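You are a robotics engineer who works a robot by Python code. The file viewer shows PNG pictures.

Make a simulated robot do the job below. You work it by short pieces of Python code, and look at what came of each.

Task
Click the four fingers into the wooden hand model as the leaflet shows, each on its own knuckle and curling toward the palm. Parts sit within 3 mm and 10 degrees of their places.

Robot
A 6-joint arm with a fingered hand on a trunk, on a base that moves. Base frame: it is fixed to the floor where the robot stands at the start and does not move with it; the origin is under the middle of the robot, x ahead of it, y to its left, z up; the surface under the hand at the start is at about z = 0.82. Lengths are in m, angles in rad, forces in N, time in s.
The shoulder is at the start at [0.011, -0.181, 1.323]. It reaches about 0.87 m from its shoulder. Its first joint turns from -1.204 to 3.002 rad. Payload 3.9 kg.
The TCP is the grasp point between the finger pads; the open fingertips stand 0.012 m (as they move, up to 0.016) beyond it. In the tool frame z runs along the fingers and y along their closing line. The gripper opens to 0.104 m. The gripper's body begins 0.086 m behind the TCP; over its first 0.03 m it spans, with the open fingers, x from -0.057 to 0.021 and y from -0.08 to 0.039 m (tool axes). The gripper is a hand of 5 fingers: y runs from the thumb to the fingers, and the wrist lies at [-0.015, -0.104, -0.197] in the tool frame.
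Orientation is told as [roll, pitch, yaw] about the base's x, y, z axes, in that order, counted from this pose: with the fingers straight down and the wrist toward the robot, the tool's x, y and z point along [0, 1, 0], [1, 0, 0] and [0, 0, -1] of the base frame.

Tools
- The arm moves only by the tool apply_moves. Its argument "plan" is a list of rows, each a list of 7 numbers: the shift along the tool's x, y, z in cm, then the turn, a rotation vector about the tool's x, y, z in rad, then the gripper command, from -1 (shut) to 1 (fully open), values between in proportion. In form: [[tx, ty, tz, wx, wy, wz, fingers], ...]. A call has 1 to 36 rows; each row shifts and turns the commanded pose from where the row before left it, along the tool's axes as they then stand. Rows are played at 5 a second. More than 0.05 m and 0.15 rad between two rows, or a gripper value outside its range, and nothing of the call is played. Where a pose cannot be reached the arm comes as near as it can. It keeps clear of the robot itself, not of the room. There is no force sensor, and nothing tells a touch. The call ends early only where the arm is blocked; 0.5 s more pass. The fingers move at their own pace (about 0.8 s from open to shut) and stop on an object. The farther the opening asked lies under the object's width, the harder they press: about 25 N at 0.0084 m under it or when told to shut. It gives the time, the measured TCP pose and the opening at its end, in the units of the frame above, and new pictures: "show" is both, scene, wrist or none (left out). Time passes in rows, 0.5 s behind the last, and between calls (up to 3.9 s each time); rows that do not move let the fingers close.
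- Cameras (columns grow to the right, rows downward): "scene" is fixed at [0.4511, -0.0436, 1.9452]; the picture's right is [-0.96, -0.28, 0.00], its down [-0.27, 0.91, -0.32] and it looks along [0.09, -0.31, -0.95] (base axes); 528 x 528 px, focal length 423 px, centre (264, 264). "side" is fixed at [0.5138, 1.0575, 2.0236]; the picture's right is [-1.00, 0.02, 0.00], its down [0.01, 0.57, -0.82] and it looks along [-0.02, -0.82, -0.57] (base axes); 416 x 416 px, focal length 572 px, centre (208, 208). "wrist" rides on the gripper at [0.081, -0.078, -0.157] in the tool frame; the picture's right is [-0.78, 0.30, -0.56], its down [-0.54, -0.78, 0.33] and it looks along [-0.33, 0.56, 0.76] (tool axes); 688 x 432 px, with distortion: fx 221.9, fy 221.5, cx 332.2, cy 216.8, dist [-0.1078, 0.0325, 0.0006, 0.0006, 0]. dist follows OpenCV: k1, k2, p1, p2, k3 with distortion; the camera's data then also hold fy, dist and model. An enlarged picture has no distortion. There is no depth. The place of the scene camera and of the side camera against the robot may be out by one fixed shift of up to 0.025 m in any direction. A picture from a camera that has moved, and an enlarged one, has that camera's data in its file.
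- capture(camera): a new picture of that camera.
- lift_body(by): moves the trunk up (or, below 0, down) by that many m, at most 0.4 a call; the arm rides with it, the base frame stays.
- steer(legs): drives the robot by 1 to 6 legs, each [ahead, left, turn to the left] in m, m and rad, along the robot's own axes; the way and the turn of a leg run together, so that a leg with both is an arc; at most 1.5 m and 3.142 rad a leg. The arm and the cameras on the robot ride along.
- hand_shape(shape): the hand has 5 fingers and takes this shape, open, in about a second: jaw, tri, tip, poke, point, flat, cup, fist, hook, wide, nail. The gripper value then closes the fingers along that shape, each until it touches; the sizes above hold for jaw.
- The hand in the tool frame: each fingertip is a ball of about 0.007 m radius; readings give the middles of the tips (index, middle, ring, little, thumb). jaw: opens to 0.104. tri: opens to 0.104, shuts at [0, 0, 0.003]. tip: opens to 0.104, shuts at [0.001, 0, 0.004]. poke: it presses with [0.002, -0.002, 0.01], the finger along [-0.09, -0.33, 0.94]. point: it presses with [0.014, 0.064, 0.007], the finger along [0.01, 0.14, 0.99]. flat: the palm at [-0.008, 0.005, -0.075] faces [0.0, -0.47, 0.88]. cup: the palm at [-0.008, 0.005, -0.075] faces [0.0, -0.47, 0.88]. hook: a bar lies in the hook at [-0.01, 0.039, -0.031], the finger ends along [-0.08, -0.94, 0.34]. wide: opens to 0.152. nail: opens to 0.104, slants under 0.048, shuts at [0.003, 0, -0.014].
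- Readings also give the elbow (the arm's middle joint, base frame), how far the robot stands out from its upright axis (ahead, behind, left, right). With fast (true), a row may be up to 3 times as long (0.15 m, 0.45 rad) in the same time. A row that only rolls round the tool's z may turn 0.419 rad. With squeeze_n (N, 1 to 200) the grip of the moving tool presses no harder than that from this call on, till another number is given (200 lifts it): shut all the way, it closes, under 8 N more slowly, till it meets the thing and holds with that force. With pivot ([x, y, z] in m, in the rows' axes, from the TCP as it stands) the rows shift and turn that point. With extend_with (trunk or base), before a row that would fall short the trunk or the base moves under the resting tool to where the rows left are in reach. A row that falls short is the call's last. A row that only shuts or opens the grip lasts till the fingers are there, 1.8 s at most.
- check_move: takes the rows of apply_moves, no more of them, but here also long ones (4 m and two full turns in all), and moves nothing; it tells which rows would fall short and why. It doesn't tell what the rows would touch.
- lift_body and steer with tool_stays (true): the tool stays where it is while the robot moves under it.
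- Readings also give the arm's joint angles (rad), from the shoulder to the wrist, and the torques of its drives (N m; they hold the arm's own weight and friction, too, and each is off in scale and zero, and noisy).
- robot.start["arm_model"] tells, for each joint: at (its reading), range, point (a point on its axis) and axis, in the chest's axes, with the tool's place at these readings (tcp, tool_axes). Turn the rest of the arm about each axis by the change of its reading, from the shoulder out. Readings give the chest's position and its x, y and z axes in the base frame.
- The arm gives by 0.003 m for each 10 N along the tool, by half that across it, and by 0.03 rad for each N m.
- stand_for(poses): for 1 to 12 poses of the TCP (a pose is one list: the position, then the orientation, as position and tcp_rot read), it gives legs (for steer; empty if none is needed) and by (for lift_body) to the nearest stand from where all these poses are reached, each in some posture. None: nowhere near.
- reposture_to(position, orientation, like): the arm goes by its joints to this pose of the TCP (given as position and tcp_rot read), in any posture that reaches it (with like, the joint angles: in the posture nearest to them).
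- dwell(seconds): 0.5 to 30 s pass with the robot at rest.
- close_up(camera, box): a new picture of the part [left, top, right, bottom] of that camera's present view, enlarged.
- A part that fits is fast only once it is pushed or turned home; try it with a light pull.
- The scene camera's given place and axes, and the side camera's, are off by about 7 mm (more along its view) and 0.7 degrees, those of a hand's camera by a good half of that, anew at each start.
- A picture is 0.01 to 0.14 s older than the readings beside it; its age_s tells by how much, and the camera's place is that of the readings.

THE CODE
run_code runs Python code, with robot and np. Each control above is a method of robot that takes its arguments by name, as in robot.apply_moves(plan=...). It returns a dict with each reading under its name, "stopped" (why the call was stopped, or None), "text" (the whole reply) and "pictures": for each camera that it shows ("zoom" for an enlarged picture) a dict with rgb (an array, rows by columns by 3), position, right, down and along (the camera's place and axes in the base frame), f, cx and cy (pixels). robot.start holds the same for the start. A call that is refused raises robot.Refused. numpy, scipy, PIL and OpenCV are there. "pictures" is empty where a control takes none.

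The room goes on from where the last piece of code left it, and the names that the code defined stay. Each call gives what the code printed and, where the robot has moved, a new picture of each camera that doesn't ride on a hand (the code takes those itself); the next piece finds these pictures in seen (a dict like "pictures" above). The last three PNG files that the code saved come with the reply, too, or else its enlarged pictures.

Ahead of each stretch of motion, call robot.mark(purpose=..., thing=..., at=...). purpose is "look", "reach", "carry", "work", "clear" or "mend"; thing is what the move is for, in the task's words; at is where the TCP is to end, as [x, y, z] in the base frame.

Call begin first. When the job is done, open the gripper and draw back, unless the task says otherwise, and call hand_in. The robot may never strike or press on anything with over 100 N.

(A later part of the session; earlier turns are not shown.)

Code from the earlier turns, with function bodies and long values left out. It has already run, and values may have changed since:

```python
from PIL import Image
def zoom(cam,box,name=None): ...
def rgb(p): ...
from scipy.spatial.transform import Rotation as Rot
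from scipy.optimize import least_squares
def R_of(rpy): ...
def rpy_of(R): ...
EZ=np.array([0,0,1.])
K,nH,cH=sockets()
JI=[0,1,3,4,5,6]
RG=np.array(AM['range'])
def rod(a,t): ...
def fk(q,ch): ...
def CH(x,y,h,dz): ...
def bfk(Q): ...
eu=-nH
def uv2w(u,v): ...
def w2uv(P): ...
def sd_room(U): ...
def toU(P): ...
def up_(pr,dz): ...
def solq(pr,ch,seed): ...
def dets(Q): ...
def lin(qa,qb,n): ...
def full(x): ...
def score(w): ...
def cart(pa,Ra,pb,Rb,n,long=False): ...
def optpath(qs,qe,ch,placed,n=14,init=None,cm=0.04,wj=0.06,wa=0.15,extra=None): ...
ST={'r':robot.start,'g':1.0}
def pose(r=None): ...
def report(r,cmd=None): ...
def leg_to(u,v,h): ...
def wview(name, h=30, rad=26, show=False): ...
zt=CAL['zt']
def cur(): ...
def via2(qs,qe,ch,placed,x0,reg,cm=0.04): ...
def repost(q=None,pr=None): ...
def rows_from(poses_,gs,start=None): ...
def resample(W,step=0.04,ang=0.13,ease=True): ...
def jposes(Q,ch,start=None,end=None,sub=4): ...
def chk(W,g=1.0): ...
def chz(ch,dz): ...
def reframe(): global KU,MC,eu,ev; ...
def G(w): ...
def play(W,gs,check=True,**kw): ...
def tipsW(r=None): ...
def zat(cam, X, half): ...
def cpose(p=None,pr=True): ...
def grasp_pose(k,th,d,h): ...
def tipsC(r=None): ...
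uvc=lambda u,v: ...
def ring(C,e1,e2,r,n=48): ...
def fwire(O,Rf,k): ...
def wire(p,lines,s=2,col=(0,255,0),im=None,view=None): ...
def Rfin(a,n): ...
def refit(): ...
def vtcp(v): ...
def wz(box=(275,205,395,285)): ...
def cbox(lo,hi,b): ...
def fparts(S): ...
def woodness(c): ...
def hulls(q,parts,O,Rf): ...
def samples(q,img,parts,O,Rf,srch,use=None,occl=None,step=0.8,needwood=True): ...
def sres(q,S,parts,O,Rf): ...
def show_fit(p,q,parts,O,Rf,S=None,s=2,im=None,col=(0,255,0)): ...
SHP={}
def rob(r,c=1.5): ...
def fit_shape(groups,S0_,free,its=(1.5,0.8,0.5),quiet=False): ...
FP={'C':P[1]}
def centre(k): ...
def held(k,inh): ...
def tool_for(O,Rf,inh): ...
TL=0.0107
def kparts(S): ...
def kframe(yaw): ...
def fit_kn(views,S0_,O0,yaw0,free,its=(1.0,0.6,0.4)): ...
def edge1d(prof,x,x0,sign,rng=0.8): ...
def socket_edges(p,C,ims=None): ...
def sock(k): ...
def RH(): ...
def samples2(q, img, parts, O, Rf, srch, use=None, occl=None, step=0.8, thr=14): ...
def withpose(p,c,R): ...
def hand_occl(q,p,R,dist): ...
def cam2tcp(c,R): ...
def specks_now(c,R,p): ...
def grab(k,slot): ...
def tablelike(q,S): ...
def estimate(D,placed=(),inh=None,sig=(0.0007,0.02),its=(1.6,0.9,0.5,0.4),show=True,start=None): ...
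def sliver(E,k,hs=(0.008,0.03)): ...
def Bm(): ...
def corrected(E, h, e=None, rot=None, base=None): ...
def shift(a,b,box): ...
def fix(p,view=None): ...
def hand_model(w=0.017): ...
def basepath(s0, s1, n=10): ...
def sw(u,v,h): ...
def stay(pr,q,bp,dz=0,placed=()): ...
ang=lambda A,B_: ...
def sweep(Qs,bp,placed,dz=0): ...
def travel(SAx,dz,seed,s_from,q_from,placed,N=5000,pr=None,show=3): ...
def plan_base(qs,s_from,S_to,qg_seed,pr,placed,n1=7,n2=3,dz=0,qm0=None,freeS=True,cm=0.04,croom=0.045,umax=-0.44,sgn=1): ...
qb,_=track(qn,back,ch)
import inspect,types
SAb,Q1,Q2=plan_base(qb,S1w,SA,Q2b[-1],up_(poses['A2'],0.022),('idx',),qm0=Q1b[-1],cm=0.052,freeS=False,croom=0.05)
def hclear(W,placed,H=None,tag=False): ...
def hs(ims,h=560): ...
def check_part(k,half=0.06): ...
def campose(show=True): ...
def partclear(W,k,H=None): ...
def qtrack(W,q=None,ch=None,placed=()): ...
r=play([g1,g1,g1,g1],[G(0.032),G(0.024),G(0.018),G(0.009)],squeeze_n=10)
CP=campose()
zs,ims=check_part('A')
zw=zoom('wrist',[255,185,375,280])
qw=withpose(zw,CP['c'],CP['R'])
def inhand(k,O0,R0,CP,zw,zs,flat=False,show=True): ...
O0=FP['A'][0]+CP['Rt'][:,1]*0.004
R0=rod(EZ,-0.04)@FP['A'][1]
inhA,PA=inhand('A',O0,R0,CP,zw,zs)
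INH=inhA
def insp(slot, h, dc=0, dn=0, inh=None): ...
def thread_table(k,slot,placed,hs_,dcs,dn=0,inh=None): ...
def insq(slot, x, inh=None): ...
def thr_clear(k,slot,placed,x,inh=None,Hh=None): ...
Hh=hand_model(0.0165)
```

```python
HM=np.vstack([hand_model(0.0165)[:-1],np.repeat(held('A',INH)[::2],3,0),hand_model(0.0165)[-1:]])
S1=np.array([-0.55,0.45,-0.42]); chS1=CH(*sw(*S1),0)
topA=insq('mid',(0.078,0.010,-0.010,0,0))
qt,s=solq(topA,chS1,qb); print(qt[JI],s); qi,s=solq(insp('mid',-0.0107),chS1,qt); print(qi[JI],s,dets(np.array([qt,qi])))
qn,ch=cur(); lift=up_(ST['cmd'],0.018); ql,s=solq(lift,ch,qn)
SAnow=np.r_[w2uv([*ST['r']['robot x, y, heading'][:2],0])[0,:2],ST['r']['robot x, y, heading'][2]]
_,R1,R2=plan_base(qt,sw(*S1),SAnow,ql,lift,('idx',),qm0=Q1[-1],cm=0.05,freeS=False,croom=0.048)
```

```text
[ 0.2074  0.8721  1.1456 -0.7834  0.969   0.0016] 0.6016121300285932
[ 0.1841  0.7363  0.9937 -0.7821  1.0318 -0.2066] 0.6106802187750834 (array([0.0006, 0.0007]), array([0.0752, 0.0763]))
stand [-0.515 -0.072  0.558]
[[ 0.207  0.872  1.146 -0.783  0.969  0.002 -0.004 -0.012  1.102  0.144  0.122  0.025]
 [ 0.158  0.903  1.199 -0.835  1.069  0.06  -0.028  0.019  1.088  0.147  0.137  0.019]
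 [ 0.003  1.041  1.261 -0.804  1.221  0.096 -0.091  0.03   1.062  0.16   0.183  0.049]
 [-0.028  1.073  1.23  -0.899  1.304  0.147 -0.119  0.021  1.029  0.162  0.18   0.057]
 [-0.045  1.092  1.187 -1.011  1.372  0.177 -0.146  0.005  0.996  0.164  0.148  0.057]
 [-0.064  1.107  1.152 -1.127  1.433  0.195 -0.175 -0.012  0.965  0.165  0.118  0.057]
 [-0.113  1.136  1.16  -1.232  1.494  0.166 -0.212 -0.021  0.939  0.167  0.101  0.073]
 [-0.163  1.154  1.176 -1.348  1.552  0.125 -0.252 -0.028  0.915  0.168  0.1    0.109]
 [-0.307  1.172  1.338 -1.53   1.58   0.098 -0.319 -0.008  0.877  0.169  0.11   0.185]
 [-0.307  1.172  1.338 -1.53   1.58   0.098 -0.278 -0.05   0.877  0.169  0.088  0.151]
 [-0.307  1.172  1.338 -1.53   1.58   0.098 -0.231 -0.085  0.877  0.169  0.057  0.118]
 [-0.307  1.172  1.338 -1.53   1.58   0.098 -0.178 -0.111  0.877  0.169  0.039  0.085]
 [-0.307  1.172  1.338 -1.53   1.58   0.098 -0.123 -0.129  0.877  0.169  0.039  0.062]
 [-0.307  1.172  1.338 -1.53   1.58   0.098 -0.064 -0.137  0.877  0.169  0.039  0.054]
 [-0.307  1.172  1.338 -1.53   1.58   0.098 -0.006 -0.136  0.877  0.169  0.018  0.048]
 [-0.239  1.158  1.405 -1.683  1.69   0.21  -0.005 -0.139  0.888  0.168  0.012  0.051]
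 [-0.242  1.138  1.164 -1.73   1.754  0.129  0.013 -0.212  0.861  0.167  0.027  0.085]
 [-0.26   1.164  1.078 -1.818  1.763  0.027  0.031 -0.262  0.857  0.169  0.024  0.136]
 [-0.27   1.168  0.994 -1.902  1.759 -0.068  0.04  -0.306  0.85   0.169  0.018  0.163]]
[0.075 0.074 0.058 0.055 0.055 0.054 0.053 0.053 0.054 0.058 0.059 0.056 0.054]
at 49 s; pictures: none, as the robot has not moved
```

```python
bp=basepath(tuple(ST['r']['robot x, y, heading']),sw(*S1),14)
res_=[]
for u in (0.0,-0.03,-0.06):
  for v in (-0.28,-0.24,-0.2):
    for z in (0.875,0.895):
      for tl in (0,0.2,0.4):
        for yw in (0,-0.2):
          pr=(uv2w(u,v)+EZ*z,rod(EZ,yw)@rod(eu,tl)@ST['cmd'][1]); q,s=solq(pr,ch,ql)
          if s<=0: continue
          s_=sweep(q[None],bp,('idx',))[0]; d,sv=dets(q[None])
          t1=fk(q,chS1)[0]; L=np.linalg.norm(pr[0]-lift[0])+np.linalg.norm(t1-pr[0])+np.linalg.norm(t1-topA[0])
          res_.append((L+0.1*np.abs(q-qt).sum()+0.05*np.abs(q-ql).sum(),u,v,z,tl,yw,*s_,sv[0]*np.sign(d[0]),*q[JI],*w2uv(t1)[0]))
res_=np.array(res_); ok=res_[(res_[:,7]>0.04)&(res_[:,8]>0.06)&(res_[:,9]>0.048)]; print(len(res_),len(ok)); print(ok[np.argsort(ok[:,0])][:12].round(3))
```

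```text
31 0
[]
at 49 s; pictures: none, as the robot has not moved
```

```python
print(res_[np.argsort(res_[:,0])].round(3))
```

```text
[[ 1.269  0.    -0.2    0.875  0.2    0.     0.172  0.014  0.069  0.051 -0.343  1.212  1.314 -1.642  1.678  0.153 -0.366 -0.044  0.875]
 [ 1.288  0.    -0.2    0.875  0.2   -0.2    0.174  0.01   0.068  0.044 -0.406  1.244  1.29  -1.5    1.588  0.283 -0.366 -0.044  0.875]
 [ 1.294  0.    -0.2    0.895  0.2    0.     0.177  0.004  0.069  0.036 -0.426  1.311  1.361 -1.526  1.624  0.175 -0.366 -0.044  0.895]
 [ 1.298  0.    -0.2    0.875  0.    -0.2    0.163  0.022  0.068  0.067 -0.142  1.076  1.226 -1.841  1.904  0.39  -0.366 -0.044  0.875]
 [ 1.304  0.    -0.2    0.875  0.4    0.     0.181  0.016  0.072  0.011 -0.718  1.439  1.332 -1.177  1.3   -0.08  -0.366 -0.044  0.875]
 [ 1.305  0.    -0.2    0.875  0.     0.     0.161  0.021  0.069  0.07  -0.131  1.061  1.29  -1.961  1.953  0.254 -0.366 -0.044  0.875]
 [ 1.306  0.    -0.2    0.895  0.    -0.2    0.167  0.007  0.068  0.061 -0.177  1.134  1.273 -1.765  1.9    0.424 -0.366 -0.044  0.895]
 [ 1.307  0.    -0.2    0.895  0.     0.     0.166  0.006  0.069  0.064 -0.159  1.118  1.334 -1.887  1.954  0.289 -0.366 -0.044  0.895]
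 [ 1.318  0.    -0.24   0.875  0.    -0.2    0.171  0.018  0.108  0.053 -0.318  1.19   1.225 -1.694  1.78   0.335 -0.4   -0.067  0.875]
 [ 1.32   0.    -0.24   0.875  0.     0.     0.17   0.015  0.107  0.056 -0.307  1.184  1.292 -1.811  1.817  0.218 -0.4   -0.067  0.875]
 [ 1.337  0.    -0.24   0.875  0.2    0.     0.18   0.014  0.109  0.021 -0.643  1.402  1.313 -1.384  1.451  0.061 -0.4   -0.067  0.875]
 [ 1.342  0.    -0.24   0.895  0.     0.     0.175  0.005  0.109  0.044 -0.373  1.268  1.337 -1.706  1.783  0.249 -0.4   -0.067  0.895]
 [ 1.344  0.    -0.24   0.895  0.    -0.2    0.175  0.007  0.108  0.041 -0.395  1.277  1.273 -1.584  1.741  0.362 -0.4   -0.067  0.895]
 [ 1.348 -0.03  -0.2    0.875  0.    -0.2    0.166  0.023  0.071  0.062 -0.274  1.123  1.356 -1.736  1.822  0.484 -0.383 -0.02   0.875]
 [ 1.351 -0.03  -0.2    0.875  0.     0.     0.164  0.027  0.06   0.066 -0.247  1.1    1.413 -1.867  1.889  0.355 -0.383 -0.02   0.875]
 [ 1.352 -0.03  -0.2    0.875  0.2    0.     0.176  0.019  0.075  0.036 -0.518  1.305  1.442 -1.516  1.532  0.228 -0.383 -0.02   0.875]
 [ 1.359 -0.03  -0.2    0.895  0.     0.     0.169  0.015  0.064  0.057 -0.285  1.17   1.456 -1.782  1.872  0.389 -0.383 -0.02   0.895]
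 [ 1.361 -0.03  -0.2    0.895  0.    -0.2    0.171  0.011  0.071  0.052 -0.323  1.198  1.403 -1.647  1.796  0.515 -0.383 -0.02   0.895]
 [ 1.376 -0.03  -0.2    0.875  0.2   -0.2    0.179  0.02   0.071  0.023 -0.634  1.375  1.426 -1.329  1.392  0.329 -0.383 -0.02   0.875]
 [ 1.381  0.    -0.28   0.875  0.    -0.2    0.177  0.012  0.142  0.034 -0.542  1.319  1.212 -1.51   1.623  0.257 -0.433 -0.089  0.875]
 [ 1.384  0.    -0.28   0.875  0.     0.     0.177  0.019  0.142  0.036 -0.538  1.328  1.281 -1.62   1.637  0.161 -0.433 -0.089  0.875]
 [ 1.399 -0.03  -0.24   0.875  0.     0.     0.174  0.026  0.099  0.046 -0.46   1.255  1.416 -1.692  1.707  0.313 -0.416 -0.042  0.875]
 [ 1.404 -0.03  -0.24   0.875  0.    -0.2    0.175  0.023  0.11   0.041 -0.496  1.274  1.358 -1.556  1.646  0.417 -0.416 -0.042  0.875]
 [ 1.417 -0.06  -0.2    0.875  0.     0.     0.167  0.037  0.054  0.06  -0.354  1.137  1.526 -1.794  1.817  0.447 -0.4    0.005  0.875]
 [ 1.42  -0.06  -0.2    0.875  0.    -0.2    0.169  0.031  0.073  0.055 -0.398  1.173  1.477 -1.653  1.727  0.567 -0.4    0.005  0.875]
 [ 1.431 -0.06  -0.2    0.895  0.     0.     0.173  0.022  0.058  0.048 -0.405  1.225  1.571 -1.697  1.777  0.48  -0.4    0.005  0.895]
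 [ 1.433 -0.03  -0.24   0.895  0.     0.     0.18   0.013  0.102  0.024 -0.582  1.393  1.463 -1.538  1.608  0.334 -0.416 -0.042  0.895]
 [ 1.443 -0.06  -0.2    0.895  0.    -0.2    0.175  0.023  0.077  0.039 -0.471  1.276  1.524 -1.542  1.667  0.591 -0.4    0.005  0.895]
 [ 1.446 -0.03  -0.24   0.895  0.    -0.2    0.181  0.014  0.11   0.012 -0.679  1.452  1.412 -1.347  1.502  0.416 -0.416 -0.042  0.895]
 [ 1.491 -0.06  -0.24   0.875  0.     0.     0.178  0.035  0.094  0.031 -0.621  1.346  1.532 -1.582  1.566  0.395 -0.433 -0.017  0.875]
 [ 1.503 -0.06  -0.24   0.875  0.    -0.2    0.18   0.029  0.112  0.019 -0.713  1.405  1.484 -1.395  1.451  0.474 -0.433 -0.017  0.875]]
at 49 s; pictures: none, as the robot has not moved
```

```python
rng=np.random.default_rng(1)
qm=full([-0.136,1.025,0.953,-1.269,1.71,-0.07]); print(sweep(qm[None],bp,('idx',)))
def sc_travel(Qs):
    s_=sweep(Qs,bp,('idx',)); d,sv=dets(Qs); t,R,_,_=bfk(Qs); t1=chS1[0]+t@chS1[1].T; t0=ch[0]+t@ch[1].T
    L=np.linalg.norm(t0-lift[0],axis=1)+np.linalg.norm(t1-t0,axis=1)+np.linalg.norm(t1-topA[0],axis=1)
    mg=np.minimum(Qs-RG[:,0],RG[:,1]-Qs)[:,JI].min(1)
    return L+0.1*np.linalg.norm(Qs-qt,axis=1)+0.1*np.linalg.norm(Qs-ql,axis=1)+20*np.maximum(0,0.042-s_[:,1])+20*np.maximum(0,0.052-s_[:,2])+20*np.maximum(0,0.052-sv*np.sign(d))+np.maximum(0,0.25-mg)*3,s_
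for it,sg in enumerate((0.15,0.1,0.06,0.04,0.025)):
    Qs=np.tile(qm,(1500,1)); Qs[1:,JI]+=rng.normal(size=(1499,6))*sg; f,s_=sc_travel(Qs); i=f.argmin(); qm=Qs[i]; print(f[i].round(3),s_[i],qm[JI].round(3),w2uv(fk(qm,ch)[0])[0].round(3))
```

```text
[[0.1584 0.0371 0.0385]]
1.221 [0.1633 0.0372 0.0643] [-0.181  1.086  0.874 -1.298  1.761  0.061] [ 0.027 -0.176  0.877]
1.126 [0.1611 0.0398 0.0589] [-0.149  1.058  0.875 -1.254  1.764 -0.034] [ 0.027 -0.148  0.884]
1.049 [0.1589 0.043  0.0529] [-0.115  1.031  0.839 -1.178  1.71   0.002] [ 0.043 -0.126  0.887]
1.043 [0.158  0.0424 0.0518] [-0.086  1.02   0.831 -1.199  1.702  0.045] [ 0.048 -0.12   0.886]
1.043 [0.1582 0.0426 0.0536] [-0.09   1.022  0.833 -1.19   1.716  0.094] [ 0.044 -0.122  0.888]
at 49 s; pictures: none, as the robot has not moved
```

```python
pm=fk(qm,ch)[:2]
Qa=lin(ql,qm,7); Wd=[ST['cmd']]+jposes(Qa,ch,start=lift,end=pm)
W=resample(Wd,step=0.033,ang=0.12)
W=[up_(ST['cmd'],0.007)]+resample([up_(ST['cmd'],0.007)]+Wd[1:],step=0.033,ang=0.12)
def show_path(W,placed,q=None,ch=None):
    T=qtrack(W,q,ch,placed); tb=[((p+HM[:,:3]@R.T)[:,2]-HM[:,3]).min()-zt for p,R in W]; rm=[(sd_room(toU(p+HM[:,:3]@R.T))-HM[:,3]).min() for p,R in W]
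    print('u v z | q | self room(arm) model(arm) sv | model(hand) room(hand)'); print(np.column_stack([w2uv(np.array([w[0] for w in W])),T,[d for d,i in hclear(W,placed)],rm]).round(3)); return T
T=show_path(W,('idx',)); print(chk(W,G(0.009)))
Qb,cst=optpath(qm,qt,chS1,('idx',),n=9,cm=0.04)
Wb=resample(jposes(Qb,chS1,end=topA),step=0.04,ang=0.13); T=show_path(Wb,('idx',),qm,chS1)
```

```text
u v z | q | self room(arm) model(arm) sv | model(hand) room(hand)
[[ 0.04  -0.306  0.839 -0.231  1.129  0.976 -1.954  1.767 -0.072  0.167  0.028  0.157  0.058  0.173  0.007]
 [ 0.04  -0.303  0.85  -0.267  1.163  1.006 -1.893  1.764 -0.051  0.169  0.028  0.163  0.055  0.171  0.017]
 [ 0.035 -0.282  0.848 -0.247  1.147  0.987 -1.814  1.759 -0.034  0.168  0.026  0.161  0.055  0.156  0.014]
 [ 0.032 -0.26   0.847 -0.227  1.131  0.967 -1.734  1.753 -0.018  0.167  0.026  0.159  0.055  0.135  0.013]
 [ 0.03  -0.238  0.849 -0.207  1.116  0.947 -1.655  1.748 -0.002  0.166  0.031  0.155  0.055  0.115  0.013]
 [ 0.03  -0.217  0.852 -0.187  1.1    0.928 -1.576  1.742  0.014  0.164  0.036  0.148  0.055  0.096  0.015]
 [ 0.03  -0.196  0.856 -0.167  1.084  0.908 -1.497  1.737  0.031  0.163  0.04   0.142  0.055  0.079  0.018]
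 [ 0.032 -0.175  0.863 -0.147  1.068  0.888 -1.417  1.732  0.047  0.162  0.042  0.137  0.054  0.064  0.023]
 [ 0.035 -0.156  0.87  -0.127  1.052  0.869 -1.338  1.726  0.063  0.161  0.042  0.132  0.054  0.056  0.029]
 [ 0.04  -0.137  0.879 -0.107  1.036  0.849 -1.258  1.721  0.08   0.159  0.042  0.135  0.053  0.057  0.037]
 [ 0.043 -0.127  0.885 -0.094  1.026  0.837 -1.211  1.718  0.089  0.158  0.043  0.137  0.052  0.054  0.042]
 [ 0.044 -0.122  0.888 -0.09   1.022  0.832 -1.191  1.716  0.093  0.158  0.043  0.138  0.052  0.055  0.045]]
every row is in reach
fingertips at the last pose, as now bent (base frame): [[0.508, -0.384, 0.883], [0.516, -0.372, 0.893], [0.526, -0.363, 0.904], [0.528, -0.358, 0.923], [0.535, -0.394, 0.884]]
u v z | q | self room(arm) model(arm) sv | model(hand) room(hand)
[[-0.263 -0.034  0.901 -0.091  1.031  0.864 -1.144  1.694  0.107  0.159  0.185  0.194  0.052  0.114  0.095]
 [-0.235 -0.027  0.926 -0.089  1.046  0.924 -1.057  1.643  0.129  0.16   0.196  0.182  0.053  0.087  0.099]
 [-0.208 -0.019  0.951 -0.082  1.058  0.982 -0.978  1.583  0.147  0.161  0.208  0.172  0.052  0.07   0.109]
 [-0.18  -0.012  0.977 -0.07   1.065  1.038 -0.908  1.515  0.159  0.162  0.213  0.165  0.052  0.068  0.129]
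 [-0.153 -0.004  1.003 -0.054  1.067  1.093 -0.847  1.439  0.166  0.162  0.216  0.16   0.053  0.06   0.154]
 [-0.127  0.004  1.029 -0.032  1.062  1.147 -0.796  1.355  0.168  0.161  0.22   0.158  0.053  0.053  0.18 ]
 [-0.1    0.012  1.056 -0.002  1.048  1.198 -0.757  1.265  0.166  0.16   0.224  0.145  0.055  0.049  0.189]
 [-0.075  0.021  1.083  0.031  1.026  1.251 -0.726  1.167  0.161  0.159  0.229  0.134  0.058  0.037  0.179]
 [-0.046  0.026  1.105  0.092  0.974  1.275 -0.736  1.07   0.145  0.154  0.229  0.121  0.065  0.039  0.163]
 [-0.018  0.014  1.113  0.166  0.907  1.23  -0.77   0.999  0.088  0.147  0.22   0.105  0.073  0.036  0.14 ]
 [-0.007 -0.004  1.106  0.198  0.88   1.172 -0.781  0.975  0.027  0.145  0.21   0.097  0.075  0.028  0.127]
 [-0.004 -0.012  1.102  0.207  0.872  1.146 -0.783  0.969  0.002  0.144  0.205  0.095  0.075  0.025  0.122]]
at 49 s; pictures: scene, side
```

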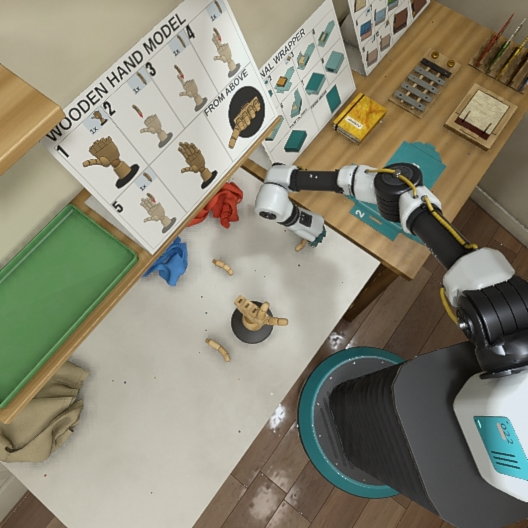

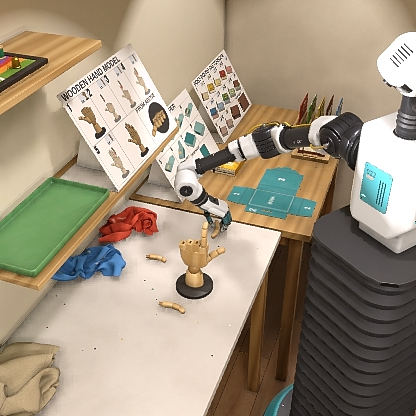

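```python
n=len(W); W=[(p+EZ*(0.005*np.sin(np.pi*(i-1)/(n-2))**0.7 if 1<i<n-1 else 0),R) for i,(p,R) in enumerate(W)]
T=qtrack(W,placed=('idx',)); print(T[:,7].round(3))
robot.mark(purpose='carry',thing='middle finger',at=[float(x) for x in insp('mid',-0.0107)[0]])
r=play(W,G(0.009)); print(r['fingertips'])
CP=campose(); zw=zoom('wrist',[255,185,375,280]); qw=withpose(zw,CP['c'],CP['R'])
O0=CP['t']+CP['Rt']@INH[0]; R0=CP['Rt']@INH[1]
Image.fromarray(show_fit(qw,qw,fparts(SHP['A']),O0,R0,None)).save('b.png')
```

```text
[0.028 0.028 0.027 0.025 0.027 0.031 0.036 0.037 0.037 0.039 0.04  0.043]
t 52.1 stopped None pos [ 0.524  -0.388   0.8862] uv [ 0.0445 -0.1214  0.8862] w 0.0167 q [-0.103  1.025  0.853 -1.178  1.703  0.101]
Traceback (most recent call last):
  File "code96", line 4, in <module>
    r=play(W,G(0.009)); print(r['fingertips'])
  File "code35", line 10, in play
    r=robot.apply_moves(plan=rows,**kw); ST['g']=gs[-1]; report(r,W[-1]); return r
                                                         ~~~~~~^^^^^^^^^
  File "code28", line 10, in report
    if cmd is not None: print('  err mm',(1000*(p-cmd[0])).round(2),'mrad',(1000*Rot.from_matrix(R@cmd[1].T).as_rotvec()).round(1))
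                                                                                 ~~~~~~~~~~~~~~~^^^^^^^^^^^^
ValueError: Non-positive determinant (left-handed or null coordinate frame) in rotation matrix 0: [[ 0.9019 -0.2689  0.338 ]
 [-0.1961  0.4423  0.8752]
 [ 0.3848  0.8556 -0.3462]].
at 52 s; pictures: scene, side
```

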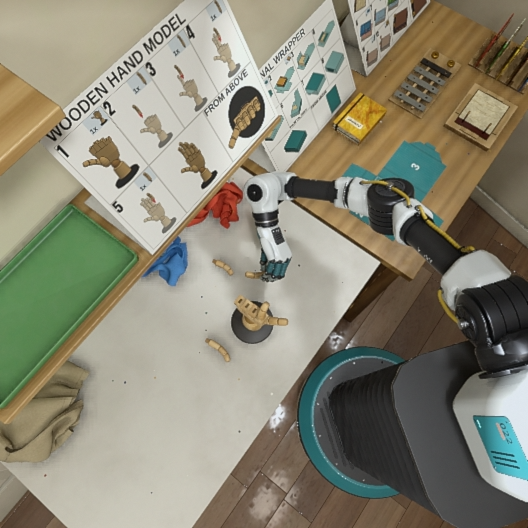

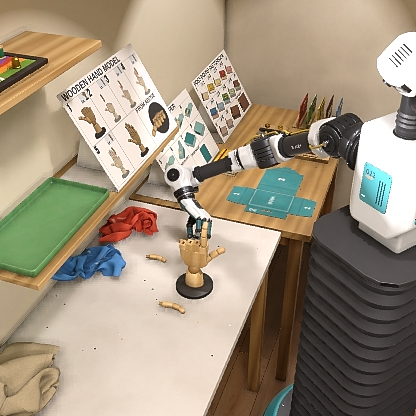

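```python
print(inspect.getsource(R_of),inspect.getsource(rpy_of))
import dis,builtins
def gl(code):
    s={i.argval for i in dis.get_instructions(code) if i.opname=='LOAD_GLOBAL'}
    for c in code.co_consts:
        if isinstance(c,types.CodeType): s|=gl(c)
    return s
use={}
for k,v in list(globals().items()):
    if isinstance(v,types.FunctionType) and v.__globals__ is globals():
        for g in gl(v.__code__):
            if g in globals() and not callable(globals()[g]) and not isinstance(globals()[g],types.ModuleType): use.setdefault(g,[]).append(k)
for g,v in use.items(): print(g,v[:6])
```

```text
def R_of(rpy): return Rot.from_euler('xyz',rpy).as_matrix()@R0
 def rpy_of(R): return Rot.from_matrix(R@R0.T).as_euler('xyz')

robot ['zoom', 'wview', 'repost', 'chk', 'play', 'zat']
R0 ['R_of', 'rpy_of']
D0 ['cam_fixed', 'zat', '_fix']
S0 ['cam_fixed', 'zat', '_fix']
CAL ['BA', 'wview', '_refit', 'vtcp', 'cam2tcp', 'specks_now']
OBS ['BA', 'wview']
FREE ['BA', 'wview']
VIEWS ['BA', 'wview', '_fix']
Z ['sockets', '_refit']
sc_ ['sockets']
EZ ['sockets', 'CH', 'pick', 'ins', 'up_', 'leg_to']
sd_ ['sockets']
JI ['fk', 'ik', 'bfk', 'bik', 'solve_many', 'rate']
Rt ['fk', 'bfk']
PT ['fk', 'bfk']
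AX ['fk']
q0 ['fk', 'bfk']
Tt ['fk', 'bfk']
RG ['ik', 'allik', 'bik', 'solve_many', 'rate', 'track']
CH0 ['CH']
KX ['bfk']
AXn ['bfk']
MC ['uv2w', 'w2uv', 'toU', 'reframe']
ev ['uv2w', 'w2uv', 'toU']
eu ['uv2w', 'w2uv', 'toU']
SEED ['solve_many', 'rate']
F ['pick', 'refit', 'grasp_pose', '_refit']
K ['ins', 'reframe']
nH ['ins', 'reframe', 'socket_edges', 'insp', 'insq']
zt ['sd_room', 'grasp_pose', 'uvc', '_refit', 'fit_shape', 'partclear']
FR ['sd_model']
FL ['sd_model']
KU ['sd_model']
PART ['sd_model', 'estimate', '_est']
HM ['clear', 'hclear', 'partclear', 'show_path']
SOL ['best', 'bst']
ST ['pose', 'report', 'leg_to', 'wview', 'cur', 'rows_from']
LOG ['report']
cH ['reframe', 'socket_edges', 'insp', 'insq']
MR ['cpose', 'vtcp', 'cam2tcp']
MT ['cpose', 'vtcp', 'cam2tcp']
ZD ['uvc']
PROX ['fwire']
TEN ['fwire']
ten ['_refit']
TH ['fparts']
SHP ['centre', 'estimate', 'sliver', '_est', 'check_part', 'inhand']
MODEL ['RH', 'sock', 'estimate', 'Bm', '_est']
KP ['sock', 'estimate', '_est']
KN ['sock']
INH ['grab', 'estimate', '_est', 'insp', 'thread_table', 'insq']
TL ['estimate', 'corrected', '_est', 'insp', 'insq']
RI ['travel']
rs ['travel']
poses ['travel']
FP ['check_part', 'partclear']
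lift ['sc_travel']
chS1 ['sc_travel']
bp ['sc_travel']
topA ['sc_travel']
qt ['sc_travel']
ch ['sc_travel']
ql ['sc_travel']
at 52 s; pictures: none, as the robot has not moved
```

```python
R0=np.array([[0,1,0],[1,0,0],[0,0,-1.]])
report(ST['r'],W[-1]); print(ST['r']['fingertips'])
CP=campose(); zw=zoom('wrist',[255,185,375,280])
Oh=CP['t']+CP['Rt']@INH[0]; Rh=CP['Rt']@INH[1]
zs=[zat('scene',Oh+Rh@centre('A')[1],0.06)]
inhA2,_=inhand('A',Oh,Rh,CP,zw,zs)
qn,ch=cur(); bp=basepath(tuple(ST['r']['robot x, y, heading']),sw(*S1),20); print(sweep(qn[None],bp,('idx',)))
```

```text
t 52.1 stopped None pos [ 0.524  -0.388   0.8862] uv [ 0.0445 -0.1214  0.8862] w 0.0167 q [-0.103  1.025  0.853 -1.178  1.703  0.101]
  err mm [ 0.68  0.66 -1.84] mrad [3.1 0.7 1.5]
[[0.0062, 0.0149, 0.0038], [-0.0109, 0.0152, 0.0025], [-0.0273, 0.0127, -0.0001], [-0.0429, 0.0124, -0.0125], [0.0013, -0.0123, 0.001]]
specks 10 rms 0.54 dcam [-0.8  -0.79 -0.4 ] [-0.  -0.4  0.2] tcp-cmd mm [ 1.29  0.57 -1.73] mrad [6.7 0.7 0.5] raw tcp-cmd [ 2.09  1.36 -1.33]
n [[63, 92]] mad 0.148 sd [0.08 0.5  0.28] [29.6 17.1 17.8] {}
O [ 0.5158 -0.3977  0.8729] in hand [18.18  1.63  3.93]
[[-0.999  0.035  0.037]
 [-0.033 -0.998  0.053]
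 [-0.039 -0.052 -0.998]]
[[0.1584 0.0419 0.0509]]
at 52 s; pictures: b.png, a.png
```

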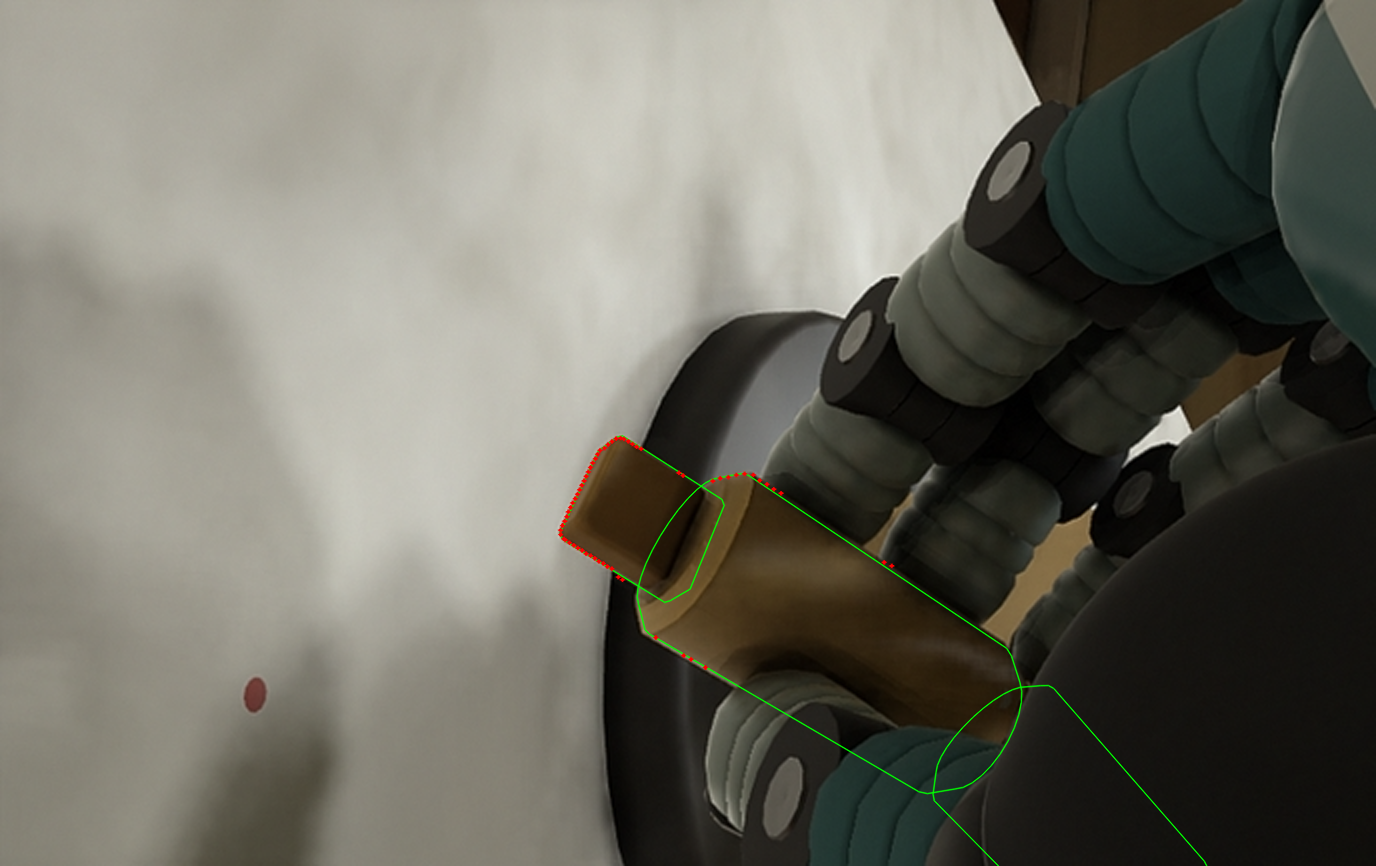

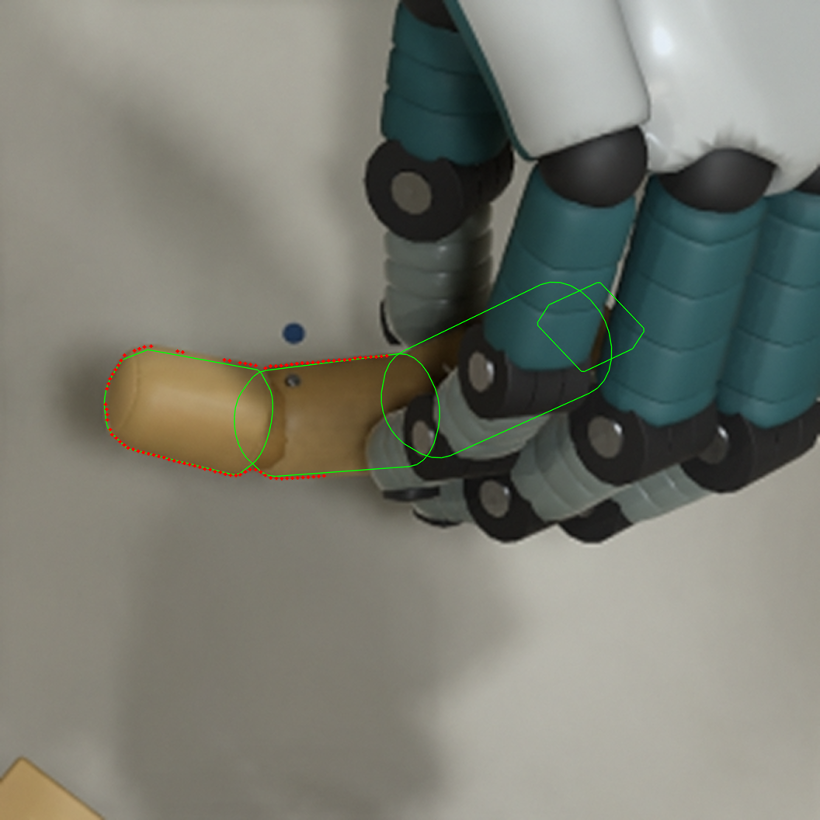

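```python
leg=leg_to(*S1); print(leg)
r=robot.steer(legs=[leg]); report(r); print(r['robot x, y, heading'],w2uv([*r['robot x, y, heading'][:2],0]),r['fingertips'])
CP=campose(); zw=zoom('wrist',[255,185,375,280])
Oh=CP['t']+CP['Rt']@inhA2[0]; Rh=CP['Rt']@inhA2[1]
zs=[zat(c_,Oh+Rh@centre('A')[1],0.06) for c_ in ('scene','side')]
inhA3,_=inhand('A',Oh,Rh,CP,zw,zs)
```

```text
[0.20486437168926297, 0.5041287525220297, -0.978]
t 55.4 stopped None pos [ 0.2474 -0.1928  0.8866] uv [-0.2852 -0.0442  0.8866] w 0.0165 q [-0.101  1.025  0.848 -1.182  1.707  0.098]
[0.1875, 0.3656, -0.438] [[-0.5502  0.4509  0.    ]] [[0.0062, 0.0149, 0.0038], [-0.0126, 0.015, 0.0029], [-0.0273, 0.0127, -0.0001], [-0.0429, 0.0124, -0.0125], [0.0001, -0.0118, 0.0013]]
specks 3 rms 0.58 dcam [-0.39 -1.05 -1.54] [ 1.5 -0.6  0.3] tcp-cmd mm [-0.39  0.29 -1.19] mrad [ 1.4 -2.7  0.2] raw tcp-cmd [-0.02  1.19  0.11]
n [[83, 8, 0]] mad 0.099 sd [0.89 0.67 0.64] [36.4 21.8 20.1] {}
O [ 0.235  -0.1903  0.8716] in hand [17.7   1.62  4.77]
[[-0.997  0.044  0.056]
 [-0.038 -0.994  0.106]
 [-0.06  -0.103 -0.993]]
at 55 s; pictures: scene, side, b.png, a.png
```

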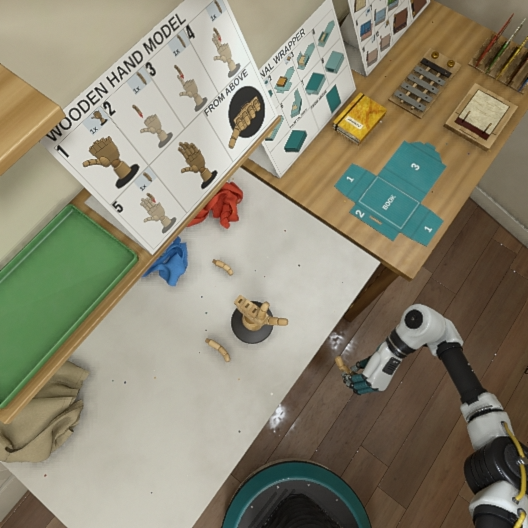

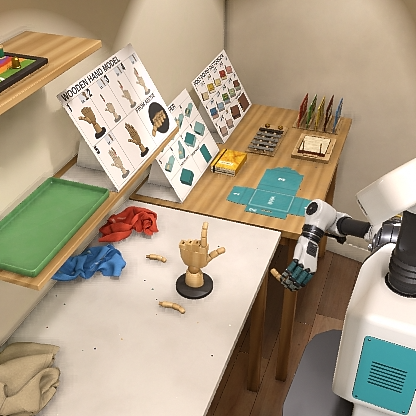

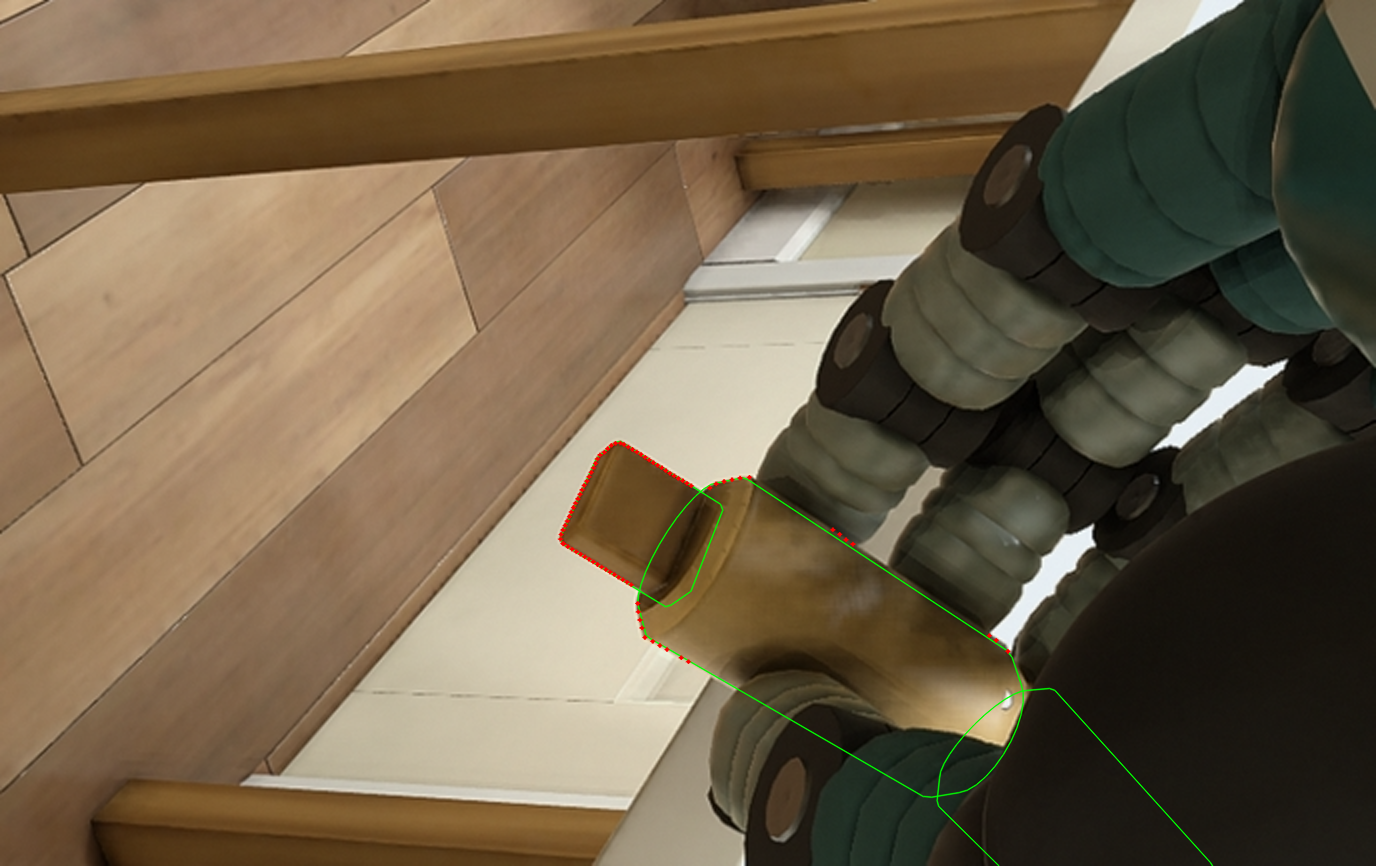

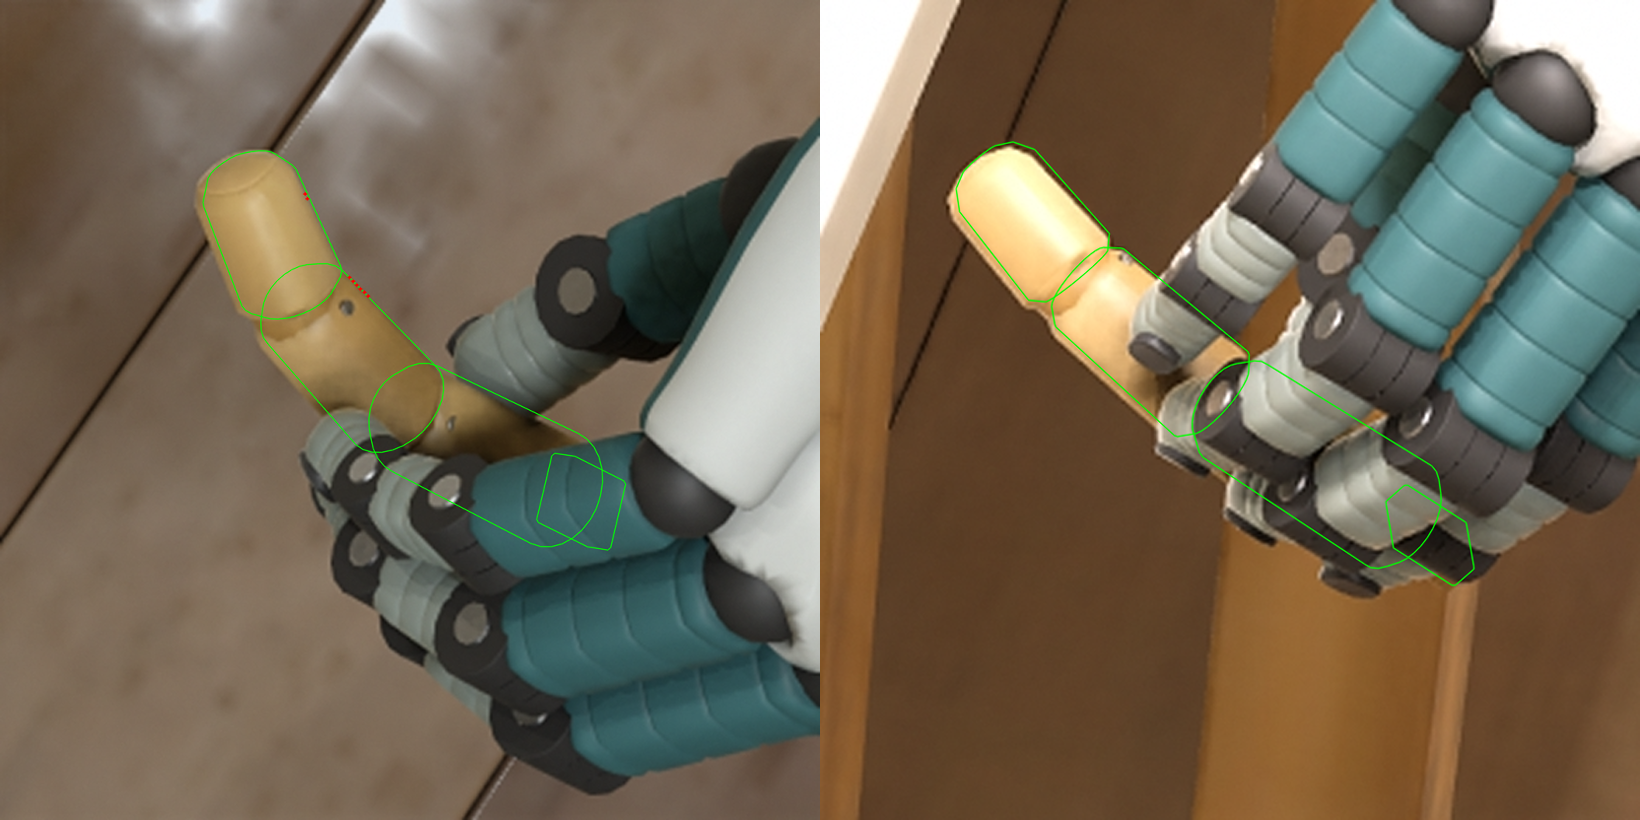

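```python
def inhand2(k,inh,CP,zw,zs,its=(1.6,1.0,0.6,0.45),show=True,placed=()):
    O=CP['t']+CP['Rt']@inh[0]; Rf=CP['Rt']@inh[1]; fp=fparts(SHP[k]); vs=[withpose(zw,CP['c'],CP['R'])]+[fix(z) for z in zs]
    for srch in its:
        SM=[]
        for i,q in enumerate(vs):
            oc=hand_occl(q,CP['t'],CP['Rt'],(O-q['position'])@q['along']+(0 if i==0 else 0.004))
            SM.append(samples2(q,rgb(q),fp,O,Rf,srch,use=(0,1) if i==0 else (1,2,3),occl=oc,thr=10))
        un=lambda x:(O+1e-3*x[:3],Rot.from_rotvec(0.02*x[3:6]).as_matrix()@Rf)
        def res(x):
            O2,R2=un(x); r=[rob((sres(q,sm,fp,O2+(1e-3*x[9:12] if i else 0),R2)+x[6+i])/0.13)*0.4 for i,(q,sm) in enumerate(zip(vs,SM))]
            return np.concatenate(r+[x[6:9]/0.12,x[9:12]/0.4,((O2-CP['t'])@CP['Rt']-inh[0])/0.001,Rot.from_matrix(CP['Rt'].T@R2@inh[1].T).as_rotvec()/0.06])
        s=least_squares(res,np.zeros(12)); O,Rf=un(s.x)
    out=((O-CP['t'])@CP['Rt'],CP['Rt'].T@Rf); C=np.linalg.pinv(s.jac.T@s.jac)[3:6,3:6]
    print('n',[len(a) for a in SM],'in hand',(out[0]*1e3).round(2),'aux',s.x[6:].round(2),'sd rot',(20*np.sqrt(np.diag(Rf.T@C@Rf))).round(1)); print(out[1].round(3))
    if show:
        Image.fromarray(show_fit(vs[0],vs[0],fp,O,Rf,SM[0])).save('b.png'); Image.fromarray(hs([show_fit(q,q,fp,O+1e-3*s.x[9:12],Rf,sm) for q,sm in zip(vs[1:],SM[1:])],820)).save('a.png')
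    return out
inhA4=inhand2('A',inhA2,CP,zw,zs)
```

```text
n [124, 66, 58] in hand [17.76  1.64  4.66] aux [ 0.01  0.16  0.02  0.1  -0.07 -0.31] sd rot [20.9  7.5  3.7]
[[-0.998  0.039  0.055]
 [-0.034 -0.996  0.08 ]
 [-0.058 -0.077 -0.995]]
at 55 s; pictures: b.png, a.png
```

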